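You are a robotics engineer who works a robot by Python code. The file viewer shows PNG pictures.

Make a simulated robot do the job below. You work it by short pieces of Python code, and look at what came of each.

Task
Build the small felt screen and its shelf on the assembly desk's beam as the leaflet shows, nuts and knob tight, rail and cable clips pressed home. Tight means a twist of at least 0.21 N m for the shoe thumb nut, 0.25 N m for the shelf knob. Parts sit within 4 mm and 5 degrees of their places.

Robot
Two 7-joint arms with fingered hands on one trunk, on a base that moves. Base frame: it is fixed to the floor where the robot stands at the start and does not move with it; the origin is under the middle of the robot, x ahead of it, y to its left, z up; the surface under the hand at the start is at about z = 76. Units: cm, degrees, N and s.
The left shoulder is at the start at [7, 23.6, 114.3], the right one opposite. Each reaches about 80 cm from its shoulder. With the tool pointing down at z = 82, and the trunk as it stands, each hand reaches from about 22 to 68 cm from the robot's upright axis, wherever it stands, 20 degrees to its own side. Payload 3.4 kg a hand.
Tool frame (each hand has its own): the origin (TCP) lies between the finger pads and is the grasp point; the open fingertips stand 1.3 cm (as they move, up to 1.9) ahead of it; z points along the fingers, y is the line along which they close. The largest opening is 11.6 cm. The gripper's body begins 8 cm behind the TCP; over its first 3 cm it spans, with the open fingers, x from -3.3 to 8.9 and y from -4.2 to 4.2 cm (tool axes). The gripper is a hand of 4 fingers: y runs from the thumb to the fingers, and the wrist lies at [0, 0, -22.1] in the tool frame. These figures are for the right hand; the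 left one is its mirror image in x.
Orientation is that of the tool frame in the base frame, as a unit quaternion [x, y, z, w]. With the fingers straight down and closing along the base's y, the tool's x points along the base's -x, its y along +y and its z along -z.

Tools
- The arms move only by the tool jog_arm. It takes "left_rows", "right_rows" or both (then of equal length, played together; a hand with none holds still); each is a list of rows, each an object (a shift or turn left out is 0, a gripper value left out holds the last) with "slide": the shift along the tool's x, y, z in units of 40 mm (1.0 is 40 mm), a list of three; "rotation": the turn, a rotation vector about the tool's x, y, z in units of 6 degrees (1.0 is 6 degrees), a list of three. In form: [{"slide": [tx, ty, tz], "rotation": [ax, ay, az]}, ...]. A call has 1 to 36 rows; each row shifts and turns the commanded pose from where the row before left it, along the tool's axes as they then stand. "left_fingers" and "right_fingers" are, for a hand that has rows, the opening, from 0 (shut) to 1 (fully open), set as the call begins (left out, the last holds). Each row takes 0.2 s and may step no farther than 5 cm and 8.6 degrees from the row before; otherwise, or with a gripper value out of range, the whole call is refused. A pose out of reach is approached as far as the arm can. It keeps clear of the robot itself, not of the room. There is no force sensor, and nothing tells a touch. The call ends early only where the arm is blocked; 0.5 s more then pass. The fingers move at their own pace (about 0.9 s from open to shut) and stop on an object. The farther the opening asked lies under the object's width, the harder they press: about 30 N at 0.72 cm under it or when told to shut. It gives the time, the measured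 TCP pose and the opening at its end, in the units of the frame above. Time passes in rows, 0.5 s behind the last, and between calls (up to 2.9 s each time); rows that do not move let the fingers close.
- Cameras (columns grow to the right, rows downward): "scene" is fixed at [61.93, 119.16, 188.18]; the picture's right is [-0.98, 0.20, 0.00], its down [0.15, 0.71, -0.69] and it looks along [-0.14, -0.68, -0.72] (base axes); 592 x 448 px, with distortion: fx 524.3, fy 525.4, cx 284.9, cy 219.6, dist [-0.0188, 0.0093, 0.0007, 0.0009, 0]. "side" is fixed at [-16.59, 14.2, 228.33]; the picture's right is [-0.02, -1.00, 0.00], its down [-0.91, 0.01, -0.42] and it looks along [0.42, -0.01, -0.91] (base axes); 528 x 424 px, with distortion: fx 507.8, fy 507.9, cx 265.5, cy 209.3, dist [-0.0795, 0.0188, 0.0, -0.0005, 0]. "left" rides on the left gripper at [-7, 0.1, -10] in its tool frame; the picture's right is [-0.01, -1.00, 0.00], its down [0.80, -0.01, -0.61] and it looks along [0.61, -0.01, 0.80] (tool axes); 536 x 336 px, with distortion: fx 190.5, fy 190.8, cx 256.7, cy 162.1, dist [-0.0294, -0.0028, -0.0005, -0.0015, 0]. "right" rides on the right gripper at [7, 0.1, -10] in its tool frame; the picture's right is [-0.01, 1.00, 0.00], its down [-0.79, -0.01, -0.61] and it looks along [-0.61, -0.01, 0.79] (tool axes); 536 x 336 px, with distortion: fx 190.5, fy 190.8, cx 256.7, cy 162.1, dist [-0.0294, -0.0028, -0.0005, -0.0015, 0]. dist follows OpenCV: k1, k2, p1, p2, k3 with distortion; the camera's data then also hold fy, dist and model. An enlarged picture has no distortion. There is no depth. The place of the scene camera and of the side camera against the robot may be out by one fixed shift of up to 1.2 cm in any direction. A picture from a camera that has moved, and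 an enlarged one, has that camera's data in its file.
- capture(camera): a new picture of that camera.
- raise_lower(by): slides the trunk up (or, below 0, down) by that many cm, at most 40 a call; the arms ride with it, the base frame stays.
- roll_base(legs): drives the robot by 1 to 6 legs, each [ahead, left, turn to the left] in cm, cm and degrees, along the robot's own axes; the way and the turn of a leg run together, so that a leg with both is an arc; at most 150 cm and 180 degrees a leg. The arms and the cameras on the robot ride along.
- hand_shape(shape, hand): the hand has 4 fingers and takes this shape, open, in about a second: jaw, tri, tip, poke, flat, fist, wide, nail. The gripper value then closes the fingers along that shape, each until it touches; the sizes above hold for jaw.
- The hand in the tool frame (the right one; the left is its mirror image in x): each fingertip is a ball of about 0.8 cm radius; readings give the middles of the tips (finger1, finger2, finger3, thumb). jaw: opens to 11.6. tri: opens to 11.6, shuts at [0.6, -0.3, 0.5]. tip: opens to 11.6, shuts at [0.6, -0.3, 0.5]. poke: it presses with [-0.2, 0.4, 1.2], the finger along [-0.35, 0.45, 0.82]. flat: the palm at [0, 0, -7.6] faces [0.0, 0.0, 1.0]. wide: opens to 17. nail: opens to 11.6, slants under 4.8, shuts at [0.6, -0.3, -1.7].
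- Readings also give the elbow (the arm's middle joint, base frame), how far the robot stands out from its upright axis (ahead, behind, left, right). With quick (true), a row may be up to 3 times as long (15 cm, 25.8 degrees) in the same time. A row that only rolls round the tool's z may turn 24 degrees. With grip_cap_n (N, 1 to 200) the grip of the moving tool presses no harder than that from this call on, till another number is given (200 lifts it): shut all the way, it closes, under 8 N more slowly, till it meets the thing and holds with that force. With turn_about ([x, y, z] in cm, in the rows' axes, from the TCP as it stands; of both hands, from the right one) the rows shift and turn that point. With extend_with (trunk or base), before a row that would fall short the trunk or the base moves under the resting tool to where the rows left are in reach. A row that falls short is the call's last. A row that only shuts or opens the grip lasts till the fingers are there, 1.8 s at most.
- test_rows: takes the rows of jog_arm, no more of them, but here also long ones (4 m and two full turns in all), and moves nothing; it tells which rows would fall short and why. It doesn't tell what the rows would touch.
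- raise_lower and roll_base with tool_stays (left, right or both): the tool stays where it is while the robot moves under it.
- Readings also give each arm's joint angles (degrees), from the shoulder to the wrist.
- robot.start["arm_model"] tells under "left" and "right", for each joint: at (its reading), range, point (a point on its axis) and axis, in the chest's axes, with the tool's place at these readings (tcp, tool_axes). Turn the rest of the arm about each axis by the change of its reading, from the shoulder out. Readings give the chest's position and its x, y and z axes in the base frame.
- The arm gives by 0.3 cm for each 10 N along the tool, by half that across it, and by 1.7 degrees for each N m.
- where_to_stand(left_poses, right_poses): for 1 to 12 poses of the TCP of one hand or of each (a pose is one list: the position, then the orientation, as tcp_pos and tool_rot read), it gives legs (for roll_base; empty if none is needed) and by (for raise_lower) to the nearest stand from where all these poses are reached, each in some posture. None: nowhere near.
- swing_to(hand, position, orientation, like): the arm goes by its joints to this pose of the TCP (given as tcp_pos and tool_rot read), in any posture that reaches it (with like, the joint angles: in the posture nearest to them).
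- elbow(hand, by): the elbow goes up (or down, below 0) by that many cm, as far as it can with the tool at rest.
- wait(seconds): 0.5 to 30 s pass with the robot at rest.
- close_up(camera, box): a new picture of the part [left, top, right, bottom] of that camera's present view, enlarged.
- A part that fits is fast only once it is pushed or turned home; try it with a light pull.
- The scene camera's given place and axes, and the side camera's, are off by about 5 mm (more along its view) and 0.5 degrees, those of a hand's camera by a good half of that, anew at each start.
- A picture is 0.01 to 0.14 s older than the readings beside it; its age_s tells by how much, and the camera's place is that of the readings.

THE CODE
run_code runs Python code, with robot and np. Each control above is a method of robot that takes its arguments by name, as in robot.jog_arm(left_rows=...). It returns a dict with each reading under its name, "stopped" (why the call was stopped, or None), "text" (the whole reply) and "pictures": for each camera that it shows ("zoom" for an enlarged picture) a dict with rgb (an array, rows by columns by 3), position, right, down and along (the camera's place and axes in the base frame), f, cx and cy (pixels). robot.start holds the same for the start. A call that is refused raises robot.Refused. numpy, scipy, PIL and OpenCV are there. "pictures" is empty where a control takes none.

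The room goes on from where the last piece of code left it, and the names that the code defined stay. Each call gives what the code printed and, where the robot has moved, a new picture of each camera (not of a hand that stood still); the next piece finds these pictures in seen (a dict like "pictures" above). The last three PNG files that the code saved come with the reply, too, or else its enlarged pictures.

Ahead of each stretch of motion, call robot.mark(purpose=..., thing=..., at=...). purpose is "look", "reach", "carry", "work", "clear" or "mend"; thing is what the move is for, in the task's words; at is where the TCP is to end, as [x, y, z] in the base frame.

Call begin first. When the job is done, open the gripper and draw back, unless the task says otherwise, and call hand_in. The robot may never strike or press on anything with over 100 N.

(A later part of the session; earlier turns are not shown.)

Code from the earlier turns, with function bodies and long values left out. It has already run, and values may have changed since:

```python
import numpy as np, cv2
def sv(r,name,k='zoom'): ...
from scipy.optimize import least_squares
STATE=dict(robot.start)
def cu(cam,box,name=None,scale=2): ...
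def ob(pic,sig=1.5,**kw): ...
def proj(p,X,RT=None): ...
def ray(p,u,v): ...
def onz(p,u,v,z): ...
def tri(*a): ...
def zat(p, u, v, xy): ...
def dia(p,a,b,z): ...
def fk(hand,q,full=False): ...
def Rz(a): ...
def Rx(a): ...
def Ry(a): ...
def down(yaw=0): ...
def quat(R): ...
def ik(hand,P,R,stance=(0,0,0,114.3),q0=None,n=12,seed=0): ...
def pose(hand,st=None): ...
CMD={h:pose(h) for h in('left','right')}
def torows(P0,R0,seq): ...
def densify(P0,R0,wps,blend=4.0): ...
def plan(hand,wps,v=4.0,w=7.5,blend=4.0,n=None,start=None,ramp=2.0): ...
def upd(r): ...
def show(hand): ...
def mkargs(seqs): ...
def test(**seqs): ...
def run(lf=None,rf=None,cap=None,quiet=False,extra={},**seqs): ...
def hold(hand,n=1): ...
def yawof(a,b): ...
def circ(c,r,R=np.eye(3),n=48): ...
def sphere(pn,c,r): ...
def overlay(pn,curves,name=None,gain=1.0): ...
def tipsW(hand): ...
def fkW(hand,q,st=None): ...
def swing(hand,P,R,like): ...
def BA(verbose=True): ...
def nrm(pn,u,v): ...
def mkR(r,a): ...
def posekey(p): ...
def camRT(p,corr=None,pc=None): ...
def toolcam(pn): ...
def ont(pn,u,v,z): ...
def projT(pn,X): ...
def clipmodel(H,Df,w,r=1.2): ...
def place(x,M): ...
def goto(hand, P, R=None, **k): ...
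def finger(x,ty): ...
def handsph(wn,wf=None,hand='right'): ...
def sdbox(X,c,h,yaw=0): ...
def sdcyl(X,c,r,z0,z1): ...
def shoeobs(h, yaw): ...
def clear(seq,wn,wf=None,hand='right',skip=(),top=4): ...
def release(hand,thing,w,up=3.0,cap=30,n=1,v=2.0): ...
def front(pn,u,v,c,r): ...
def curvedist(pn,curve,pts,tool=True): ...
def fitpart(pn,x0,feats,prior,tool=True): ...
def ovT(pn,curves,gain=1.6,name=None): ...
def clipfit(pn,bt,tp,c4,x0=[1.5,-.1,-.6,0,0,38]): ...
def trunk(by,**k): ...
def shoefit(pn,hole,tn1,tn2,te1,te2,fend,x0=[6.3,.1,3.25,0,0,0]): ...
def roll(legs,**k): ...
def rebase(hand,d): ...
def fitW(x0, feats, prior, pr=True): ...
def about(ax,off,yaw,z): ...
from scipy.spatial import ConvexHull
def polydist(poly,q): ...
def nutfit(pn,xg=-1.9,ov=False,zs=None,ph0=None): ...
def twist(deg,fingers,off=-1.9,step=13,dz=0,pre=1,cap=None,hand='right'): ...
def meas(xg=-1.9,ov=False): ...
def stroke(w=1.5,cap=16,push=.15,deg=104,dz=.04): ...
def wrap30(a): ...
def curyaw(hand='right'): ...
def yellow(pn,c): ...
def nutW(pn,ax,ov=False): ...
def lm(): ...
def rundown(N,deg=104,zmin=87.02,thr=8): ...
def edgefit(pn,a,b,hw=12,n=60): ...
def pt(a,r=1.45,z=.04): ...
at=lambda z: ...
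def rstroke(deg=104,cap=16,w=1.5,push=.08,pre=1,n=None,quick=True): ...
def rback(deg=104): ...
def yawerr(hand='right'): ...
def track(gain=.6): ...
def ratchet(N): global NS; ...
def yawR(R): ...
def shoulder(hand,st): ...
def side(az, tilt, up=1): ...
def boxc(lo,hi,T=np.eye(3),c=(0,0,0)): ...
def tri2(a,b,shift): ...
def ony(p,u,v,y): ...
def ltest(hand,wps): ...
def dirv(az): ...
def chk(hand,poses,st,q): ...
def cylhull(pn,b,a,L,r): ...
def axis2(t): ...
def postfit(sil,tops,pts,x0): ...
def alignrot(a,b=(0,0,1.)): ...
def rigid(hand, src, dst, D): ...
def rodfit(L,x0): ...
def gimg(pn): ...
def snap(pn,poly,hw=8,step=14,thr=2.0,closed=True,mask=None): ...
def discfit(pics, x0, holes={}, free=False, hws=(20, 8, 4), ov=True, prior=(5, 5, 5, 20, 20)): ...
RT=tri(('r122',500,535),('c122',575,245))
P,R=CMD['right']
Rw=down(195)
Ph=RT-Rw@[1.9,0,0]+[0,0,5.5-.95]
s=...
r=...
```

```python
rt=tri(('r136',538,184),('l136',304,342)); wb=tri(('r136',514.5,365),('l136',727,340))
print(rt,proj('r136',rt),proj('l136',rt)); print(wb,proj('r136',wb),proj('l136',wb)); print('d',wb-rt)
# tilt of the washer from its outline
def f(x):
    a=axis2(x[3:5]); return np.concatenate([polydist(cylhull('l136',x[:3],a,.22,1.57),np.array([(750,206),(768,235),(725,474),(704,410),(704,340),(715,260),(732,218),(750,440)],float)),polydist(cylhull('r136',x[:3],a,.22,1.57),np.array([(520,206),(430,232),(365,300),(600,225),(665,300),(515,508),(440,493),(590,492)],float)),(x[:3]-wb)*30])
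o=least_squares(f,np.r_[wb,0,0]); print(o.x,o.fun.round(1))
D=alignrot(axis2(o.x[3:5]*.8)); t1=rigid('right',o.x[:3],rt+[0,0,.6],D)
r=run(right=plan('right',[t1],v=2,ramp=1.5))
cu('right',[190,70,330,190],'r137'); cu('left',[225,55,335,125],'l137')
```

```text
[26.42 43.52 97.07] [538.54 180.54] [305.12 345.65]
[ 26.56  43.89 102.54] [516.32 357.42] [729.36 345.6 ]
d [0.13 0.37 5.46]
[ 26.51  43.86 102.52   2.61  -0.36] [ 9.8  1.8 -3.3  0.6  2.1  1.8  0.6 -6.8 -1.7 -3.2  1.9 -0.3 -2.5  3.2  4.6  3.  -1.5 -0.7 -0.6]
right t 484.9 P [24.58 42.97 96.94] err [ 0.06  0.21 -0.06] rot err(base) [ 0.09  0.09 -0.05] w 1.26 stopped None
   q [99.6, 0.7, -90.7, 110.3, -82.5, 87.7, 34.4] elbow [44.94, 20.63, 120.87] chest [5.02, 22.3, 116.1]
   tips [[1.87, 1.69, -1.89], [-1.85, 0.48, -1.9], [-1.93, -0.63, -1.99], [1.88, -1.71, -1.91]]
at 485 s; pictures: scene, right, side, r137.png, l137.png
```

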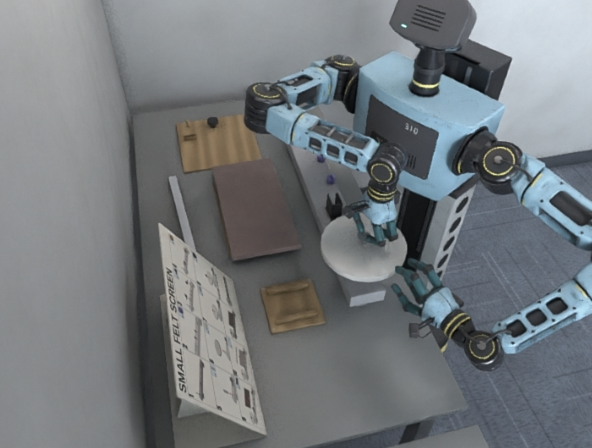

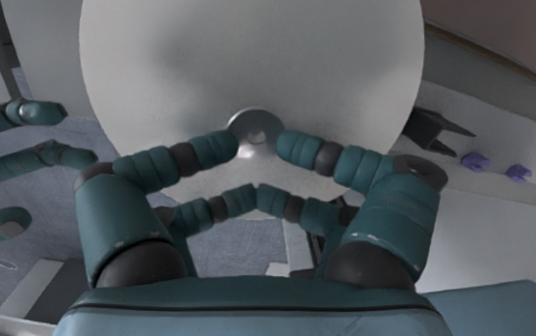

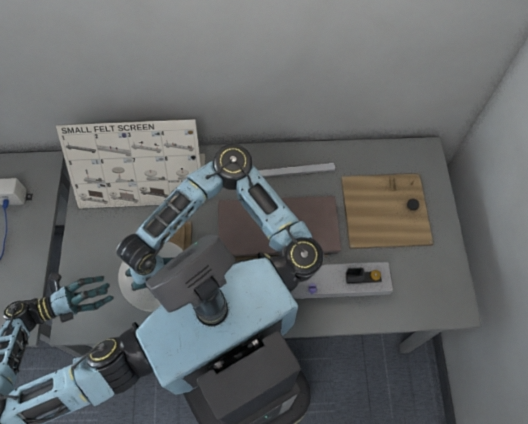

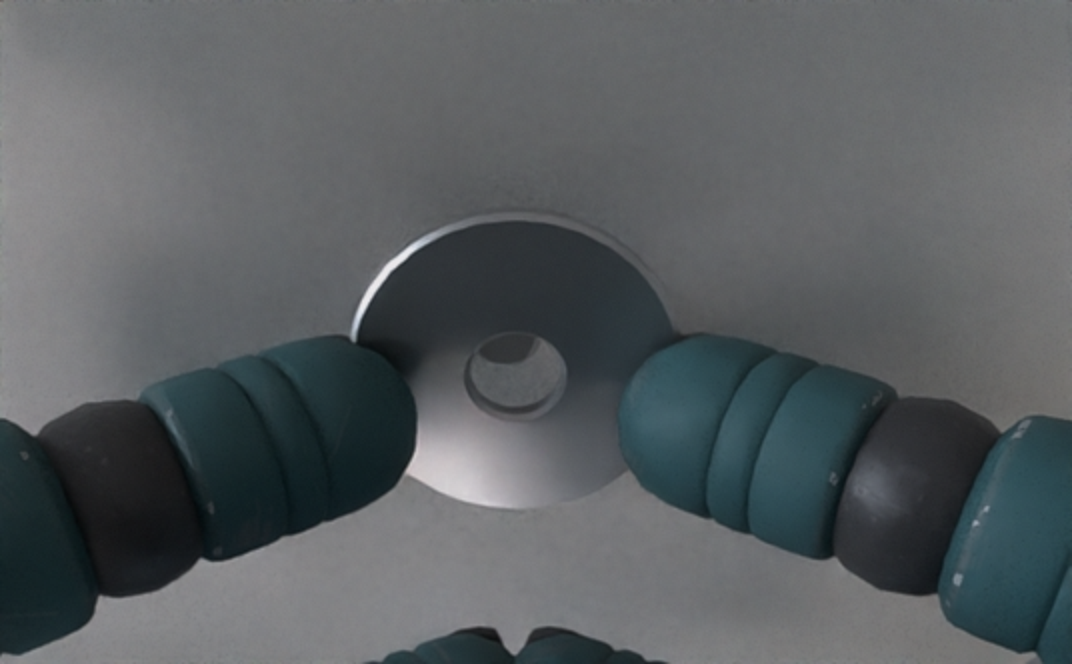

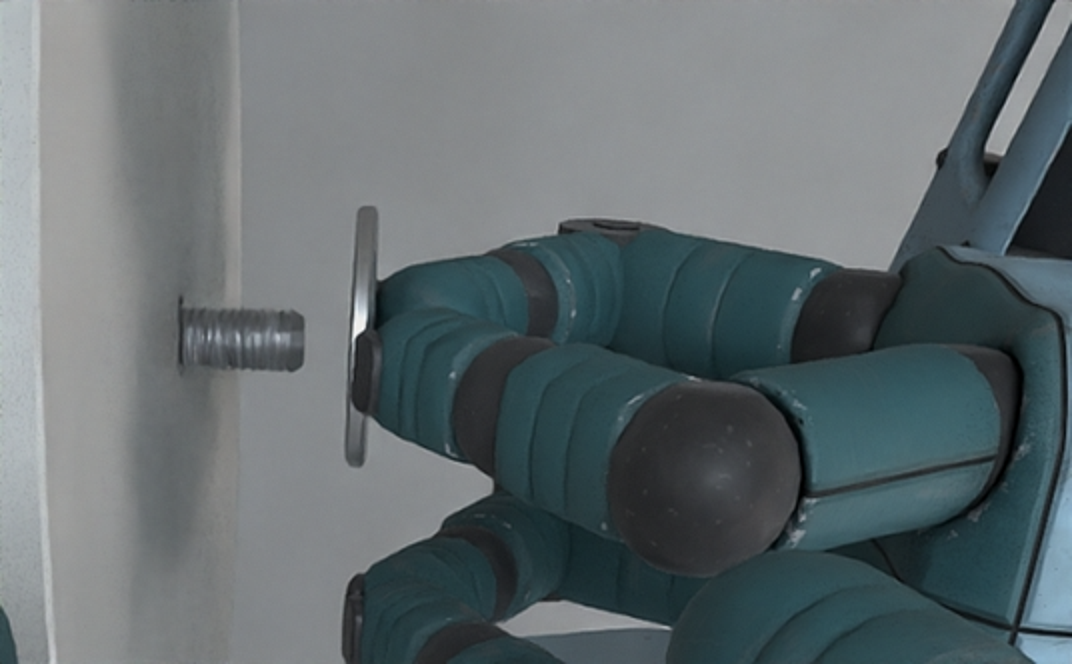

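```python
rt=tri(('r137',506,336),('l137',304,342)); wb=tri(('r137',515,366),('l137',352,337)); d=wb-rt; print(rt,wb,d)
P,R=CMD['right']; P1=P-[d[0],d[1],.1]; drop=d[2]-.1+1.66
s=[(P1,R)]+[(P1-[0,0,z],R) for z in (.3,.7,1.1,1.5,drop-.3,drop-.06)]
r=run(right=s)
cu('right',[190,70,330,190],'r138'); cu('left',[225,55,335,125],'l138')
```

```text
[26.37 43.57 97.1 ] [26.43 43.49 97.75] [ 0.05 -0.08  0.64]
right t 486.6 P [24.55 42.87 94.72] err [ 0.09  0.03 -0.04] rot err(base) [ 0.09  0.09 -0.05] w 1.26 stopped None
   q [97.9, 0.3, -93.5, 110.5, -85.1, 85.6, 34.8] elbow [44.81, 20.87, 119.51] chest [5.02, 22.29, 116.1]
   tips [[1.87, 1.69, -1.89], [-1.85, 0.48, -1.9], [-1.93, -0.63, -1.99], [1.88, -1.71, -1.91]]
at 487 s; pictures: scene, right, side, r138.png, l138.png
```

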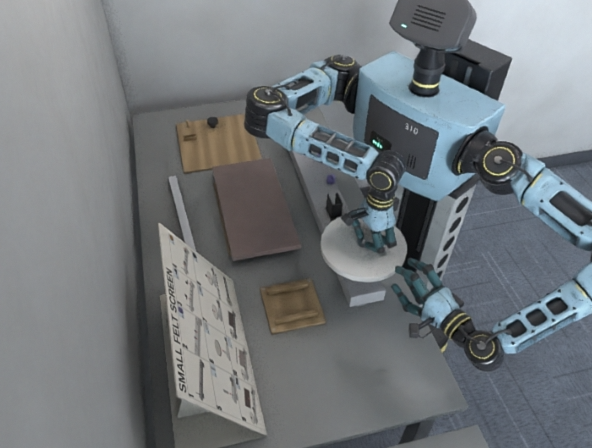

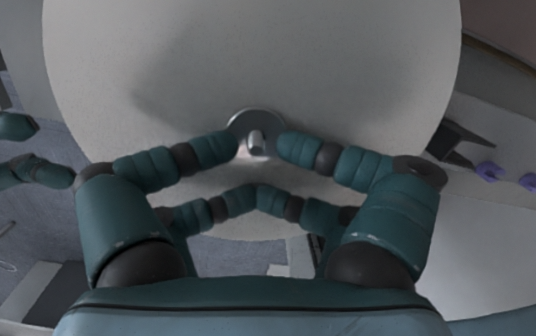

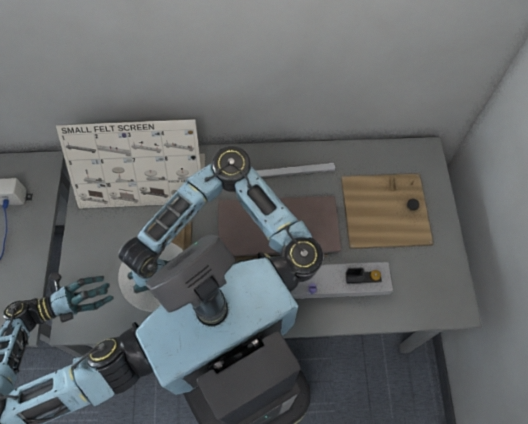

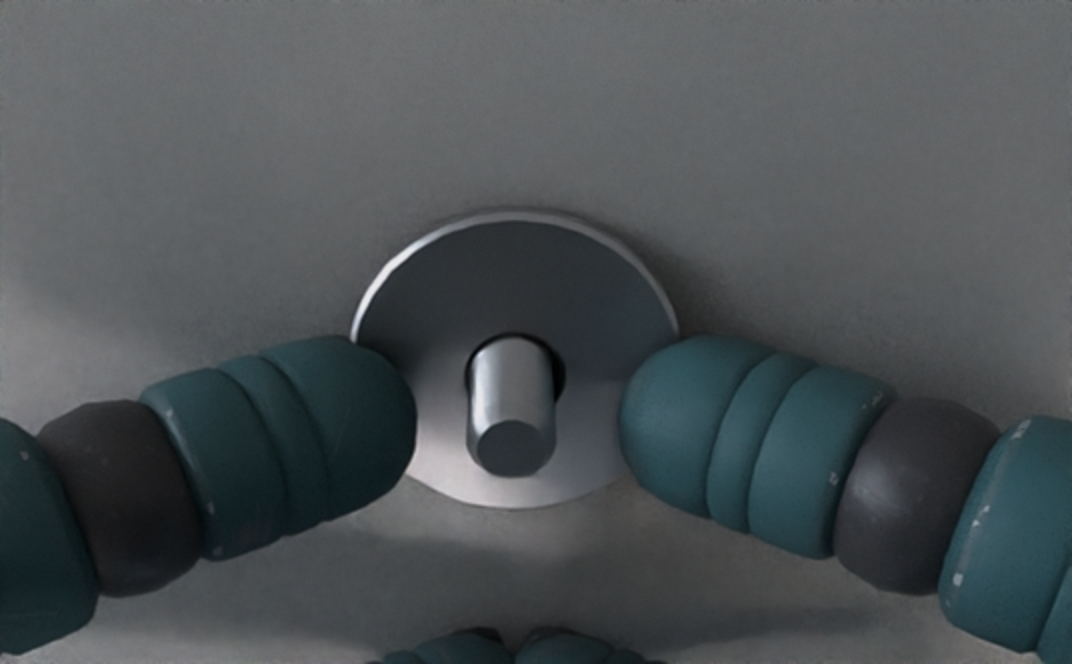

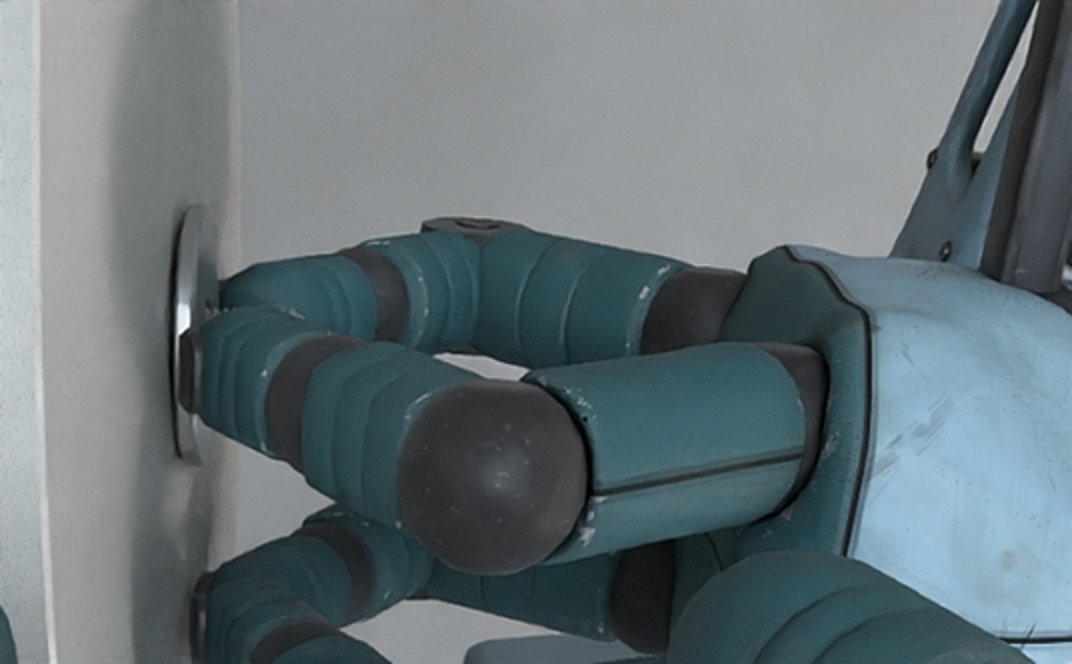

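```python
P,R=CMD['right']
robot.mark(purpose='clear',thing='washer',at=[29,42,101])
s=[(P+[0,0,.35],R),(P+[0,0,1.2],R)]; s+=plan('right',[(P+[0,0,4.5],R),(np.array([33,40,102.]),down(187))],start=s[-1],v=3.5,blend=2,ramp=1.2)
r=run(right=s,rf=2.9/11.6,cap=30)
cu('left',[225,55,335,125],'l139')
robot.mark(purpose='reach',thing='shelf knob',at=[54.3,-35.3,79.6])
r=upd(robot.hand_shape(shape='jaw',hand='right'))
K0=np.array([54.3,-35.27,79.6])
s=plan('right',[(np.array([50,22,99.]),down(155)),(np.array([56,-10,91.]),down(100)),(K0+[0,1,5.5],down(62)),(K0+[0,0,3.3],down(60))],v=4.8,w=8,blend=10,ramp=2.5)
print(len(s)); r=test(right=s+[(K0,down(60))])
if 'every row' in r['text']:
    r=run(right=s,rf=5.2/11.6)
    cu('right',[190,80,330,220],'r140'); cu('scene',[188,92,238,142],'c140')
```

```text
right t 488.6 P [ 33.09  40.14 101.81] err [ 0.09  0.14 -0.19] rot err(base) [ 0.1   0.24 -0.12] w 2.9 stopped None
   q [101.5, 17.4, -85.6, 112.0, -76.9, 92.8, 28.6] elbow [48.13, 13.5, 121.64] chest [5.06, 22.26, 116.1]
   tips [[1.96, 2.19, -1.8], [-1.89, 2.25, -1.73], [-1.89, -2.15, -1.82], [1.94, -2.3, -1.71]]
21
every row is in reach
right fingertips at the last pose, as now bent (base frame): [[47.7, -33.5, 79.0], [49.6, -30.3, 79.0], [60.9, -36.8, 79.0], [58.9, -40.0, 79.0]]
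right t 495.0 P [ 54.29 -35.22  82.67] err [-0.01  0.05 -0.23] rot err(base) [-0.3  -0.17  0.16] w 5.17 stopped None
   q [97.6, 114.4, -114.9, 63.1, -84.7, 72.3, 8.4] elbow [28.33, -22.1, 113.73] chest [5.06, 21.86, 116.06]
   tips [[1.98, 3.47, 0.38], [-1.92, 3.24, 0.46], [-1.91, -3.36, 0.48], [1.9, -3.4, 0.46]]
at 495 s; pictures: scene, right, side, l139.png, r140.png, c140.png
```

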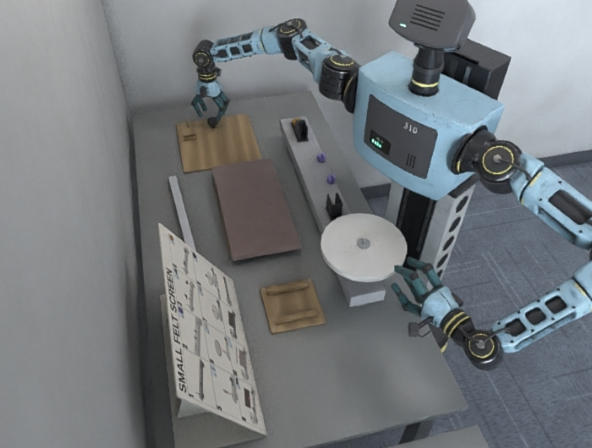

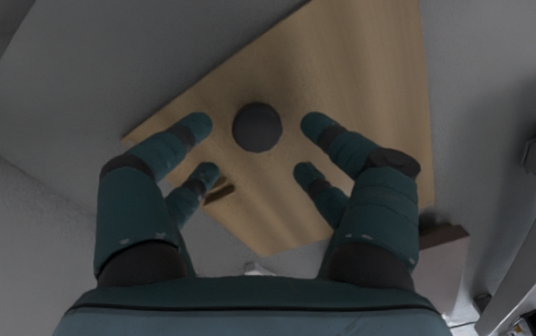

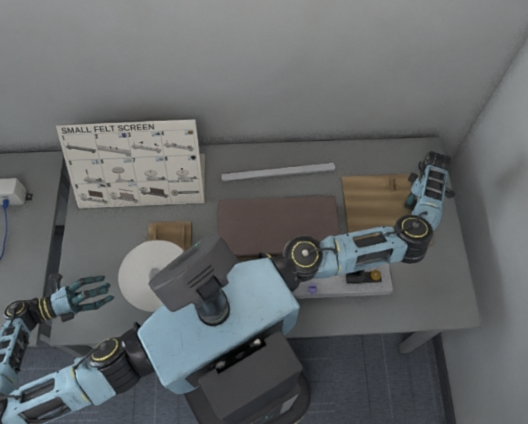

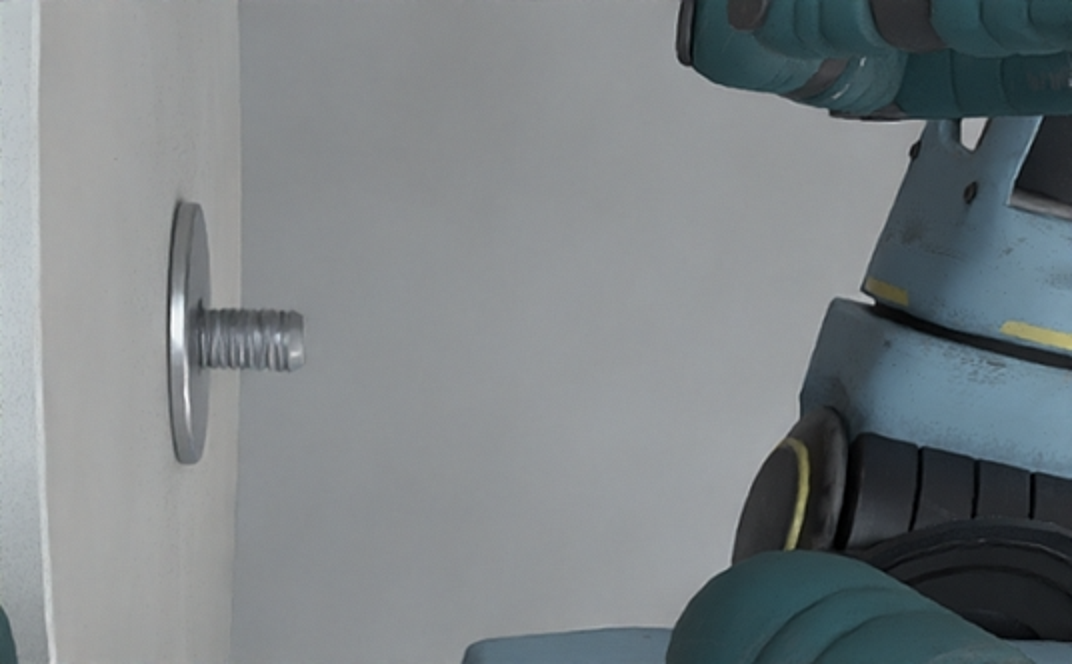

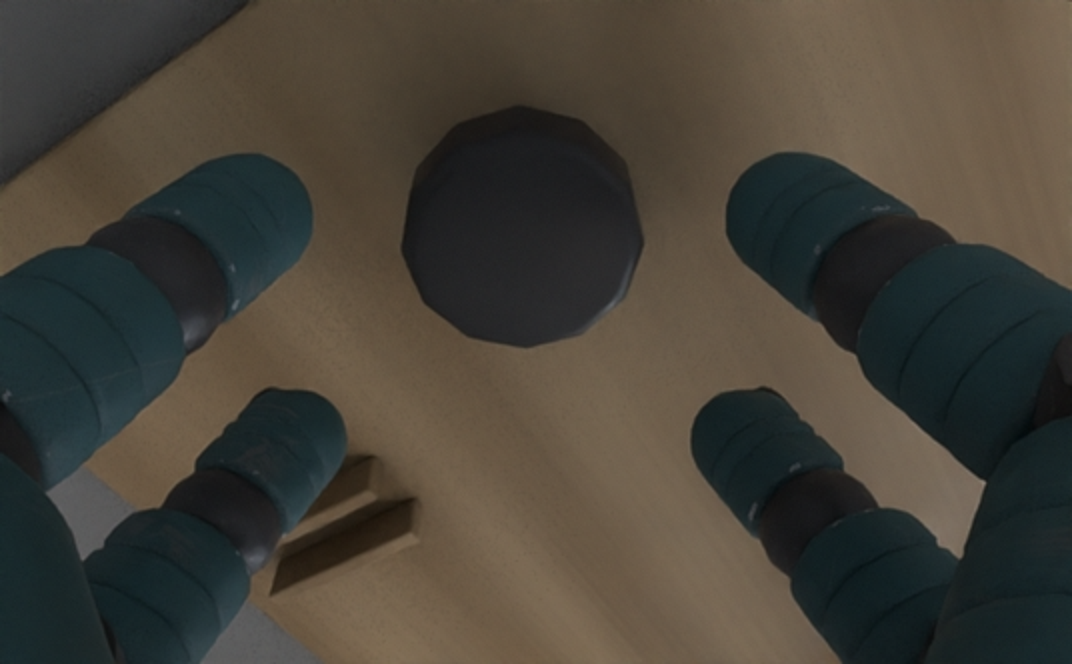

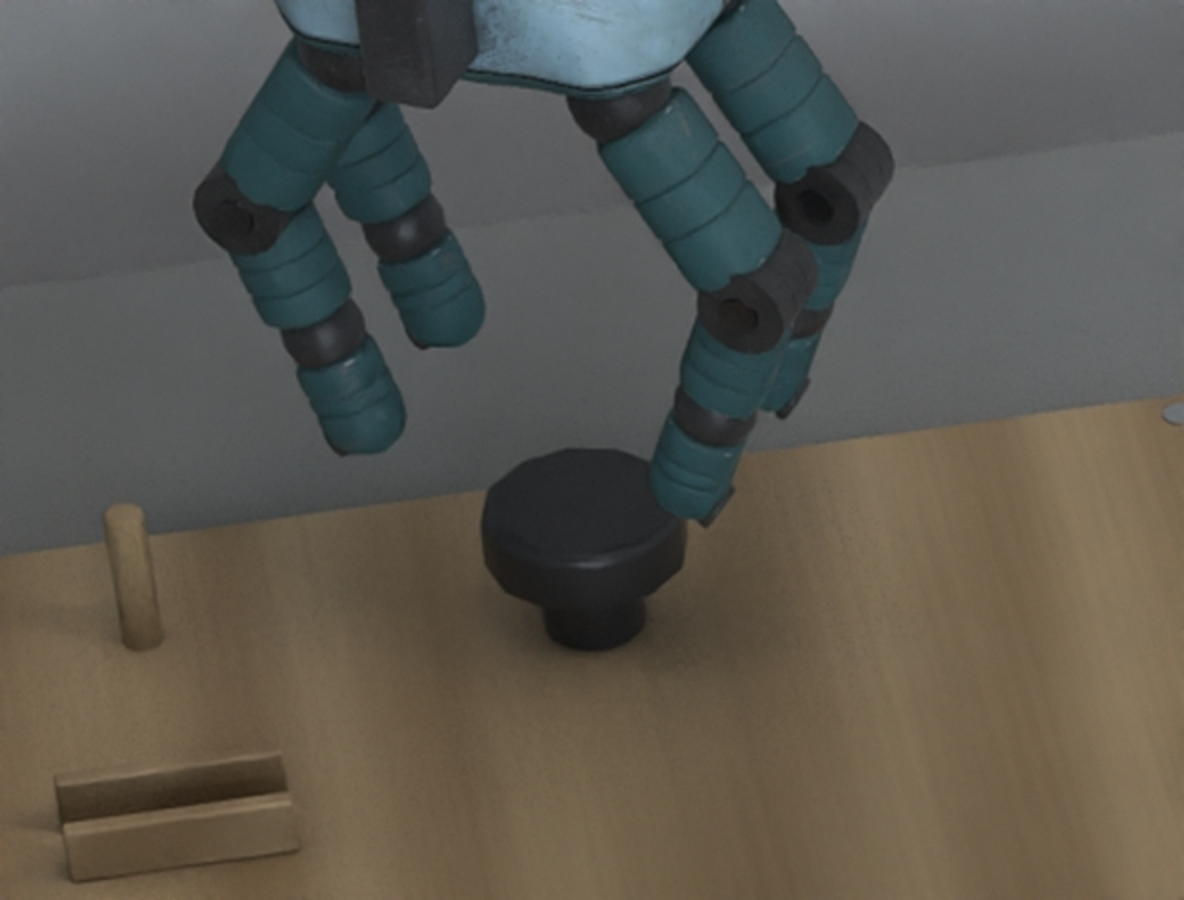

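```python
def knobpts(x,Rv=2.03,h=1.3,c=.2):
    # x: top centre, two tilts, phase (world)
    a=np.radians(x[5]+30*np.arange(12)); ring=np.stack([np.cos(a),np.sin(a),0*a],1)
    X=np.concatenate([ring*(Rv-c),ring*Rv-[0,0,c],ring*Rv-[0,0,h-.06],ring*(Rv-.06)-[0,0,h]])
    return X@alignrot([0,0,1.],axis2(x[3:5])).T+x[:3]
def hullof(pn,X): uv=proj(pn,X); return uv[ConvexHull(uv).vertices]
def knobfit(pics,x0,geo=(2.03,1.3,.2),free=False,hws=(14,7,4),prior=(1,1,1,5,5,20),ov=True,mask={}):
    x=np.r_[x0,geo]
    for hw in hws:
        Q={pn:snap(pn,hullof(pn,knobpts(x[:6],*x[6:])),hw,step=9,mask=mask.get(pn)) for pn in pics}
        def f(y): return np.concatenate([polydist(hullof(pn,knobpts(y[:6],*y[6:])),Q[pn])/2 for pn in pics]+[(y[:6]-x0)/np.array(prior),(y[6:]-np.array(geo))/(.2 if free else .002)])
        x=least_squares(f,x,loss='soft_l1',f_scale=.6).x
    print('knob',x.round(3),{pn:(len(Q[pn]),round(float(np.median(np.abs(polydist(hullof(pn,knobpts(x[:6],*x[6:])),Q[pn])))),2)) for pn in pics})
    if ov:
        X=knobpts(x[:6],*x[6:])
        for pn in pics: overlay(pn,[np.vstack([X[i:i+12],X[i:i+1]]) for i in (0,12,36)],gain=1.5)
    return x
xk=knobfit(['r140','c140'],np.array([54.3,-35.27,79.5,0,0,0.]),free=True,prior=(1,1,1,.2,.2,20))
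print(onz('c140',595,650,76.8),zat if False else '', dia('c140',(544,618),(647,616),77.0))
P,R=pose('right'); print(R.T@(xk[:3]-P))
```

```text
knob [ 54.35 -35.19  79.73   0.03   0.01   1.62   2.     1.24   0.18] {'r140': (83, 0.3), 'c140': (47, 0.65)}
[ 54.46 -34.34  76.8 ]  2.0198737258117494
[-0.06 -0.02  2.94]
at 495 s; pictures: ov_r140.png, ov_c140.png
```

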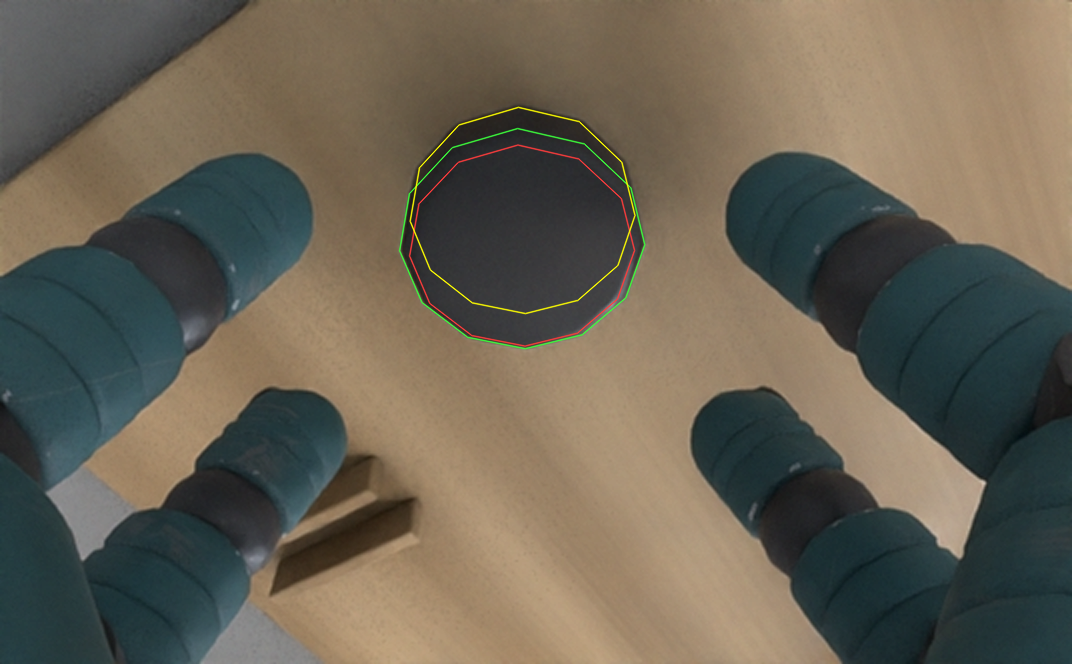

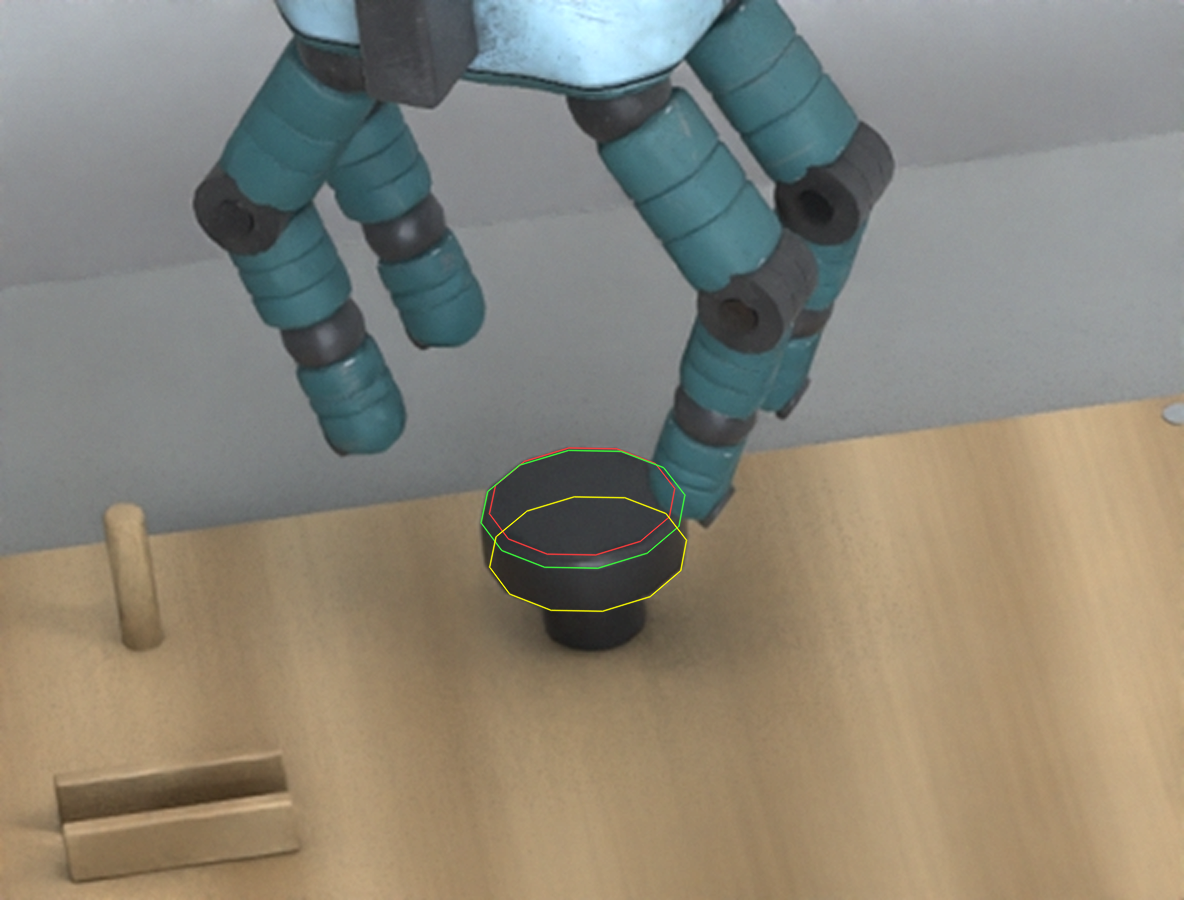

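```python
KG=(2.0,1.24,.18)
P,R=CMD['right']; Pg=P+R@[-.04,-.02,3.3]
r=run(right=plan('right',[(Pg,R)],v=1.6,ramp=1))
r=run(right=hold('right',2),rf=1.0/11.6,cap=14)
cu('right',[190,80,330,220],'r141')
def knobT(pn,z0=-.27,ph=0,**k):
    P,R=pose('right'); x=knobfit([pn],np.r_[P+R@[0,0,z0],0,0,ph],geo=KG,**k); t=R.T@(x[:3]-P); a=R.T@axis2(x[3:5])
    print('   in tool',t.round(2),'axis',np.degrees(a[:2]).round(1),'phase',round((x[5]-yawR(R))%30,1)); return x
xk=knobT('r141',ph=1.6,prior=(.5,.5,.5,3,3,20))
```

```text
right t 496.3 P [ 54.44 -35.06  79.34] err [ 0.1   0.19 -0.26] rot err(base) [-0.16  0.04  0.  ] w 5.17 stopped None
   q [100.2, 111.5, -124.3, 59.3, -80.2, 66.8, 6.9] elbow [29.71, -21.45, 113.15] chest [5.07, 21.86, 116.06]
   tips [[1.98, 3.47, 0.38], [-1.92, 3.24, 0.46], [-1.91, -3.36, 0.48], [1.9, -3.4, 0.46]]
right t 497.5 P [ 54.44 -35.06  79.32] err [ 0.1   0.19 -0.28] rot err(base) [-0.16  0.04  0.  ] w 2.21 stopped None
   q [100.2, 111.5, -124.3, 59.3, -80.2, 66.8, 6.9] elbow [29.71, -21.45, 113.15] chest [5.07, 21.86, 116.06]
   tips [[1.93, 1.78, 0.34], [-1.89, 1.68, 0.36], [-1.84, -1.62, 0.36], [1.85, -1.57, 0.44]]
knob [ 54.42 -35.06  79.69  -2.31  -1.18  -2.51   2.     1.24   0.18] {'r141': (65, 0.23)}
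   in tool [ 0.01  0.02 -0.37] axis [2.3 1.4] phase 27.5
at 498 s; pictures: scene, right, side, r141.png, ov_r141.png
```

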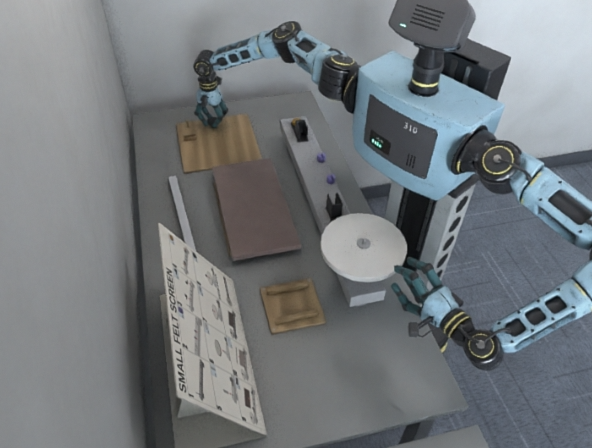

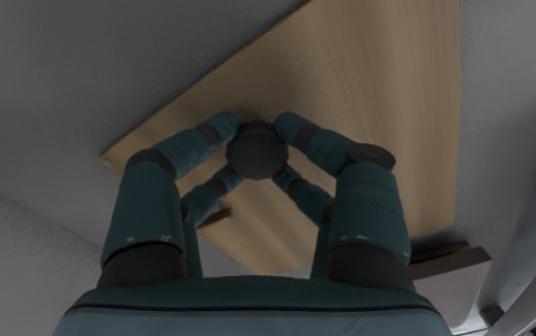

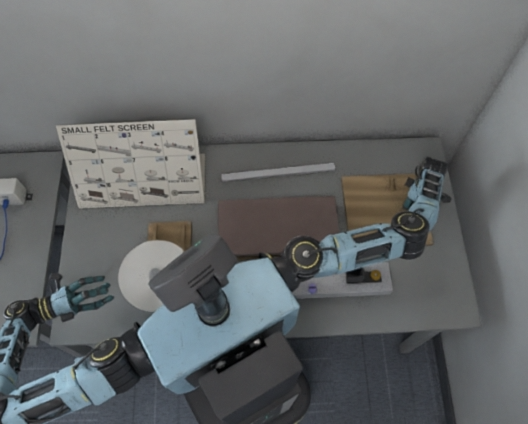

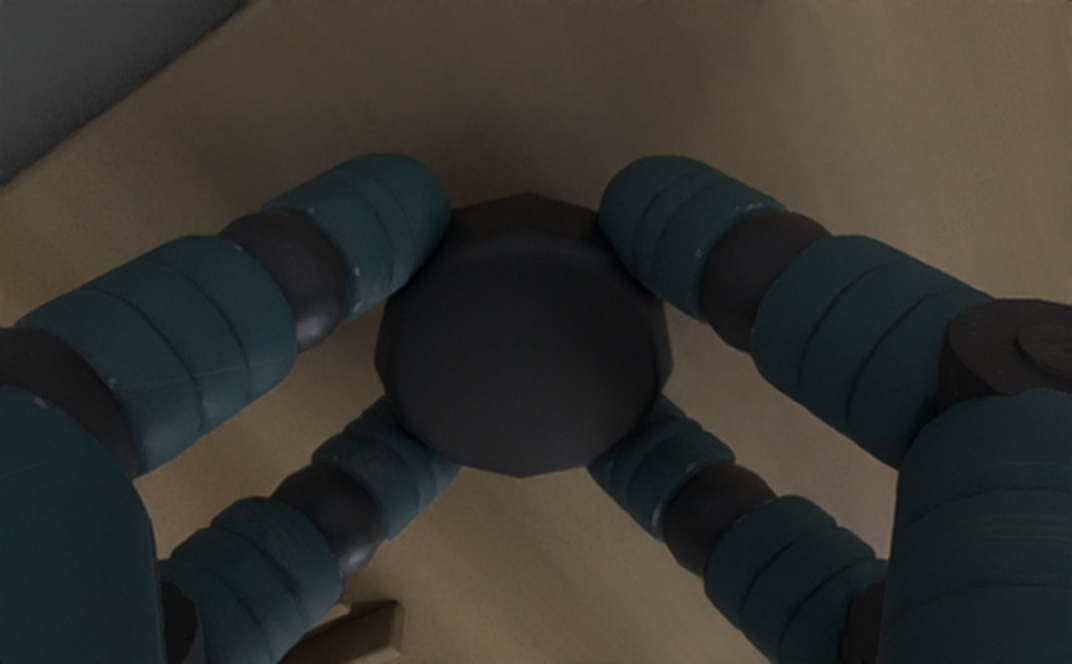

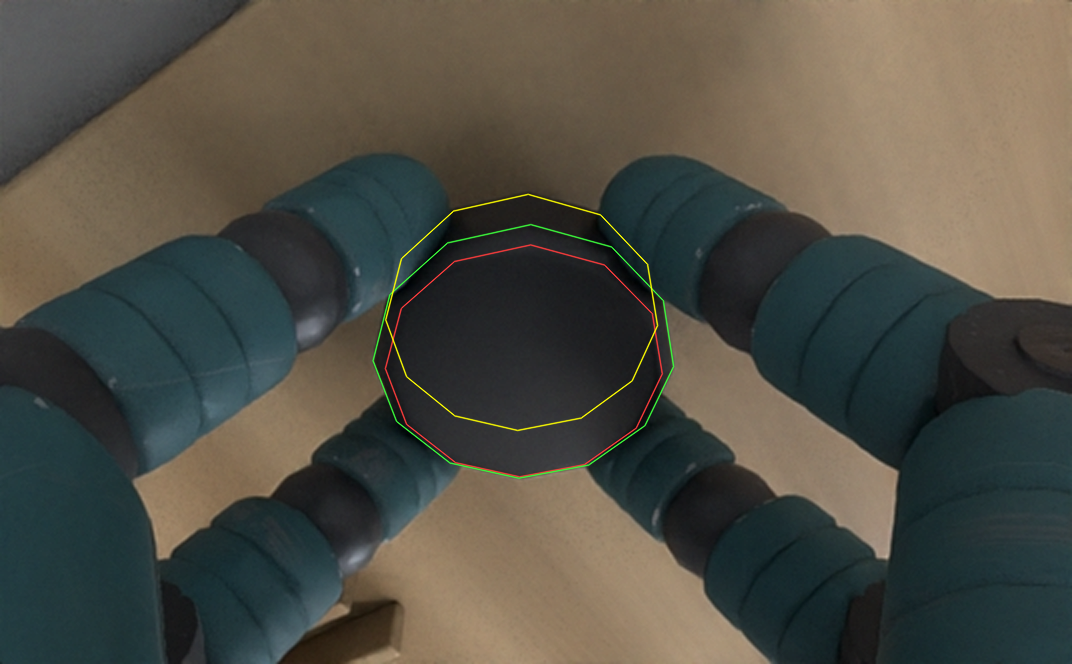

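```python
robot.mark(purpose='carry',thing='shelf knob',at=[26.4,43.6,99.3])
P,R=CMD['right']; Ph=np.array([26.35,43.35,104.5])
s=plan('right',[(P+[0,0,5],R),(np.array([56,-18,90.]),down(130)),(np.array([54,6,98.]),down(215)),(np.array([45,30,104.]),down(295)),(Ph+[5,-2,0],down(355)),(Ph,down(372))],v=4.4,w=14,blend=6,ramp=3)
print(len(s))
kw=mkargs({'right':s+[about(Ph,(0,0),y,98.3) for y in (372,300,220,140,64)]})
r=robot.test_rows(**kw); print(r['text'])
```

```text
27
every row is in reach
right fingertips at the last pose, as now bent (base frame): [[24.0, 42.6, 97.7], [25.8, 46.0, 97.7], [28.7, 44.5, 97.7], [27.1, 41.1, 97.7]]
at 498 s; pictures: scene, side
```

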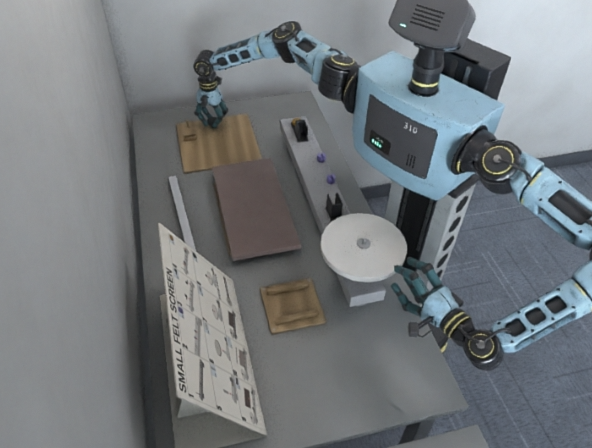

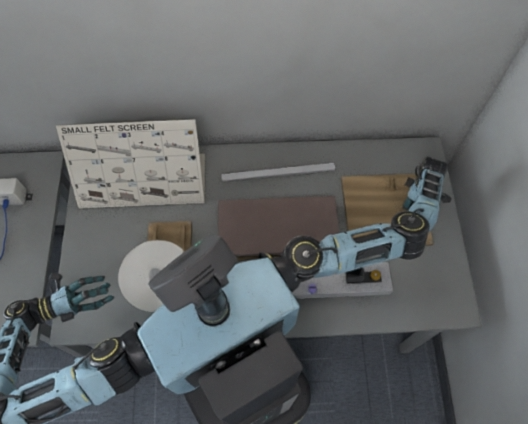

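```python
r=run(right=s,extra={'quick':True})
print(STATE["right joints allow a turn about the tool's z of"])
cu('right',[190,60,330,200],'r142'); cu('left',[225,55,335,125],'l142')
```

```text
right t 504.5 P [ 26.55  43.51 104.28] err [ 0.2   0.16 -0.22] rot err(base) [ 0.11  0.01 -0.07] w 2.11 stopped None
   q [100.9, 2.9, -79.3, 105.2, -76.7, 97.7, -147.8] elbow [45.29, 19.64, 121.62] chest [5.0, 22.29, 116.04]
   tips [[1.94, 1.59, 0.27], [-1.82, 1.6, 0.3], [-1.84, -1.62, 0.36], [1.85, -1.57, 0.44]]
[360.0, -20.0]
at 505 s; pictures: scene, right, side, r142.png, l142.png
```

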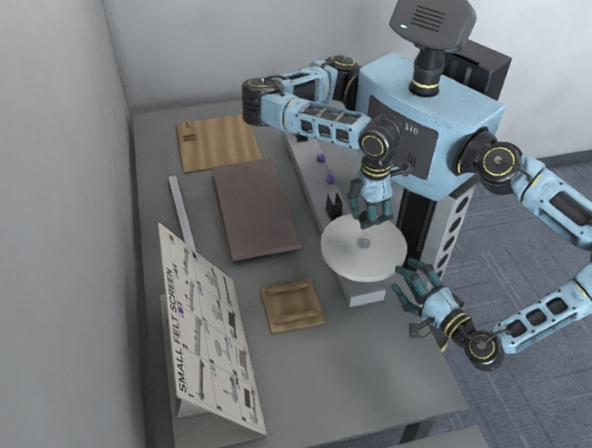

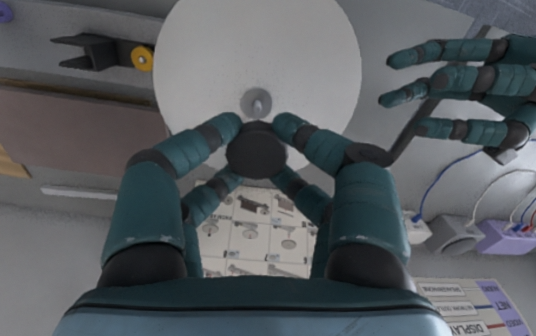

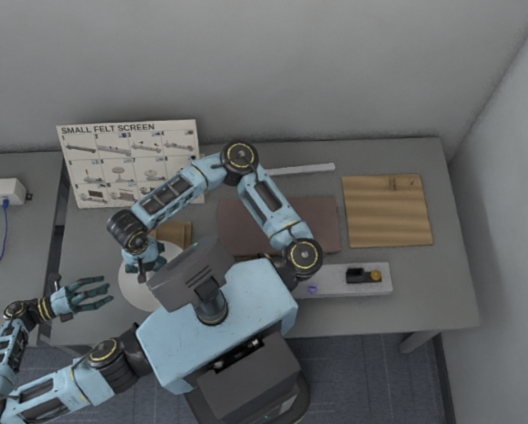

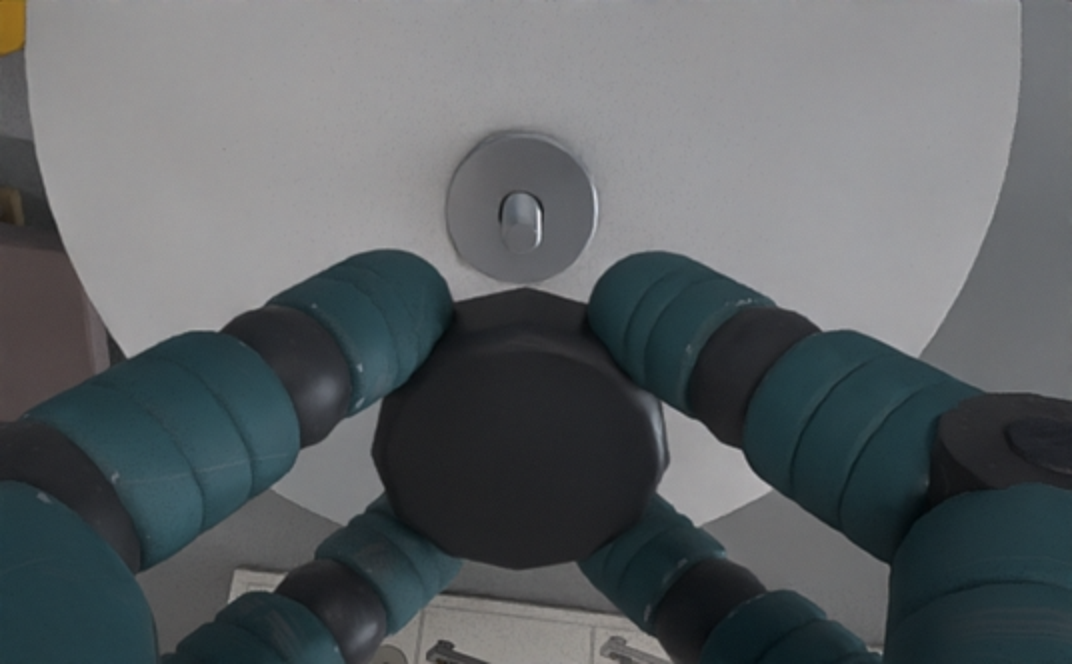

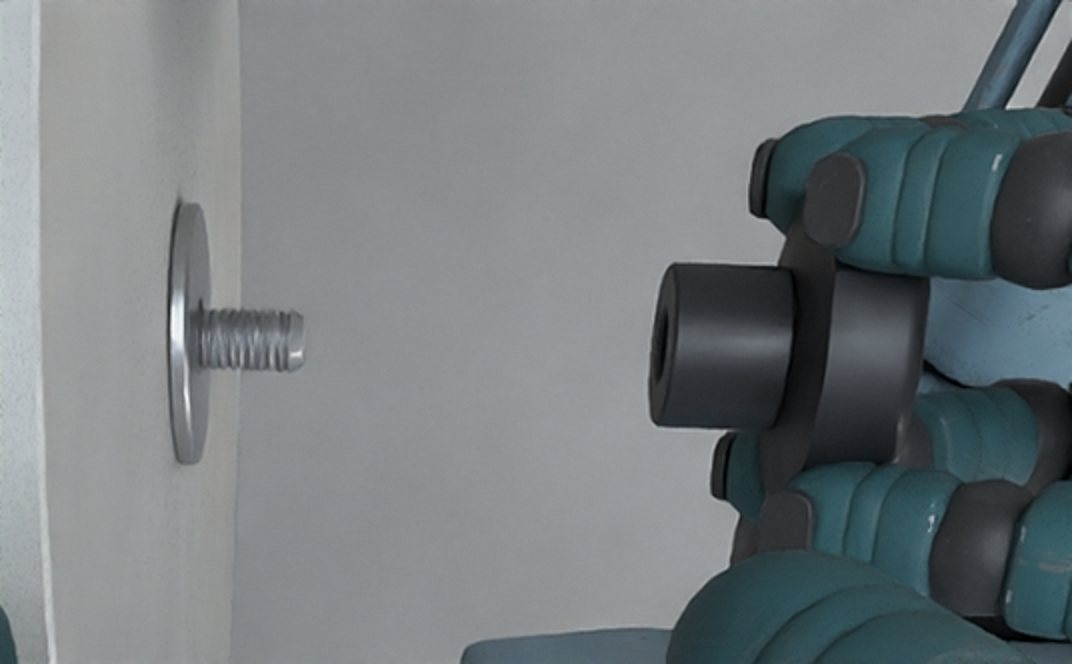

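```python
rt=tri(('r142',521,238),('l142',304,342)); print('rod',rt,proj('r142',rt),proj('l142',rt))
dl=np.array([304,342])-proj('l142',rt)
xk=knobT('r142',z0=-.37,ph=9,prior=(.5,.5,.5,1,1,20),ov=False)
for L in (2.8,): 
    b=xk[:3]-axis2(xk[3:5])*L; print('bottom',b,proj('l142',b)+dl,'seen (662,344)')
P,R=pose('right'); b2=xk[:3]+R[:,2]*2.8; print(b2,proj('l142',b2)+dl)
overlay('l142',[circ(b2,1.0),circ(b2+[0,0,1.56],1.0),circ(b2+[0,0,1.56],2.0),circ(b2+[0,0,2.62],2.0),np.array([rt-[0,0,1.5],rt+[0,0,7]])],gain=1.4)
```

```text
rod [26.42 43.48 97.21] [521.15 236.86] [304.66 340.38]
knob [ 26.54  43.49 104.65  -1.15   0.09   9.13   2.     1.24   0.18] {'r142': (52, 0.34)}
   in tool [ 0.01 -0.02 -0.37] axis [1.1 0.4] phase 27.2
bottom [ 26.6   43.49 101.85] [659.11 338.9 ] seen (662,344)
[ 26.54  43.5  101.85] [658.8  343.45]
at 505 s; pictures: ov_l142.png
```

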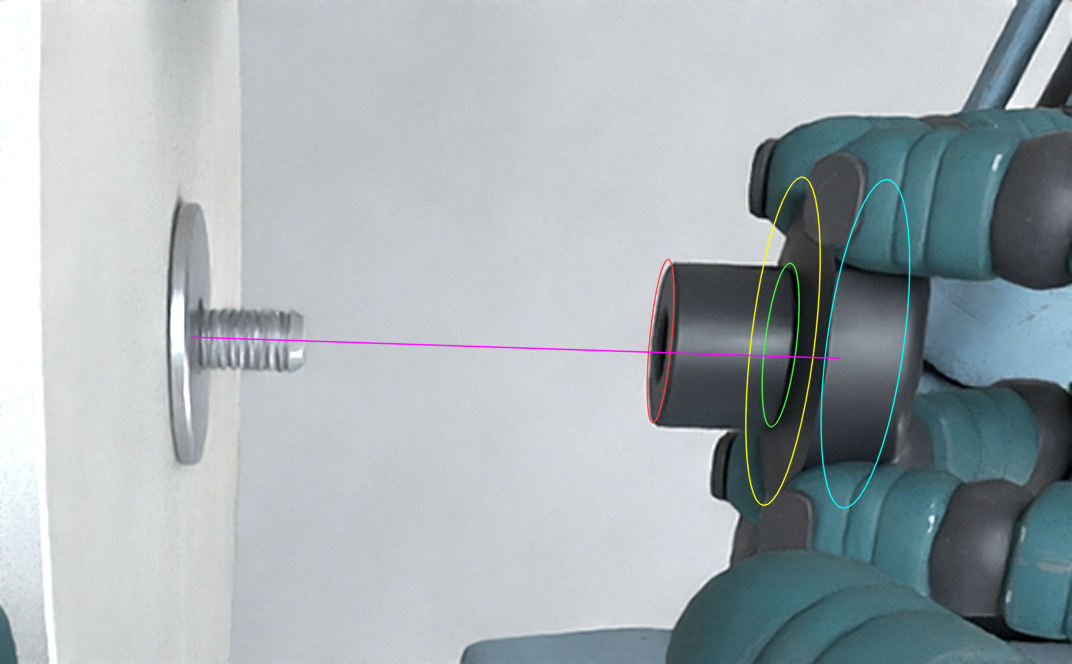

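```python
P,R=CMD['right']
r=run(right=plan('right',[(P+[-.115,-.02,-4.35],R)],v=1.8,ramp=1.5))
cu('right',[190,60,330,200],'r143'); cu('left',[235,62,295,112],'l143')
overlay('l143',[np.array([rt-[0,0,1.5],rt+[0,0,4]])],gain=1.4)
```

```text
right t 506.0 P [26.43 43.43 99.89] err [ 0.19  0.1  -0.26] rot err(base) [ 0.    0.   -0.07] w 2.11 stopped None
   q [97.1, 3.3, -84.1, 107.8, -81.4, 93.7, -146.9] elbow [45.4, 19.58, 119.7] chest [5.01, 22.29, 116.04]
   tips [[1.94, 1.59, 0.27], [-1.82, 1.6, 0.3], [-1.84, -1.62, 0.36], [1.85, -1.57, 0.44]]
at 506 s; pictures: scene, right, side, r143.png, l143.png, ov_l143.png
```

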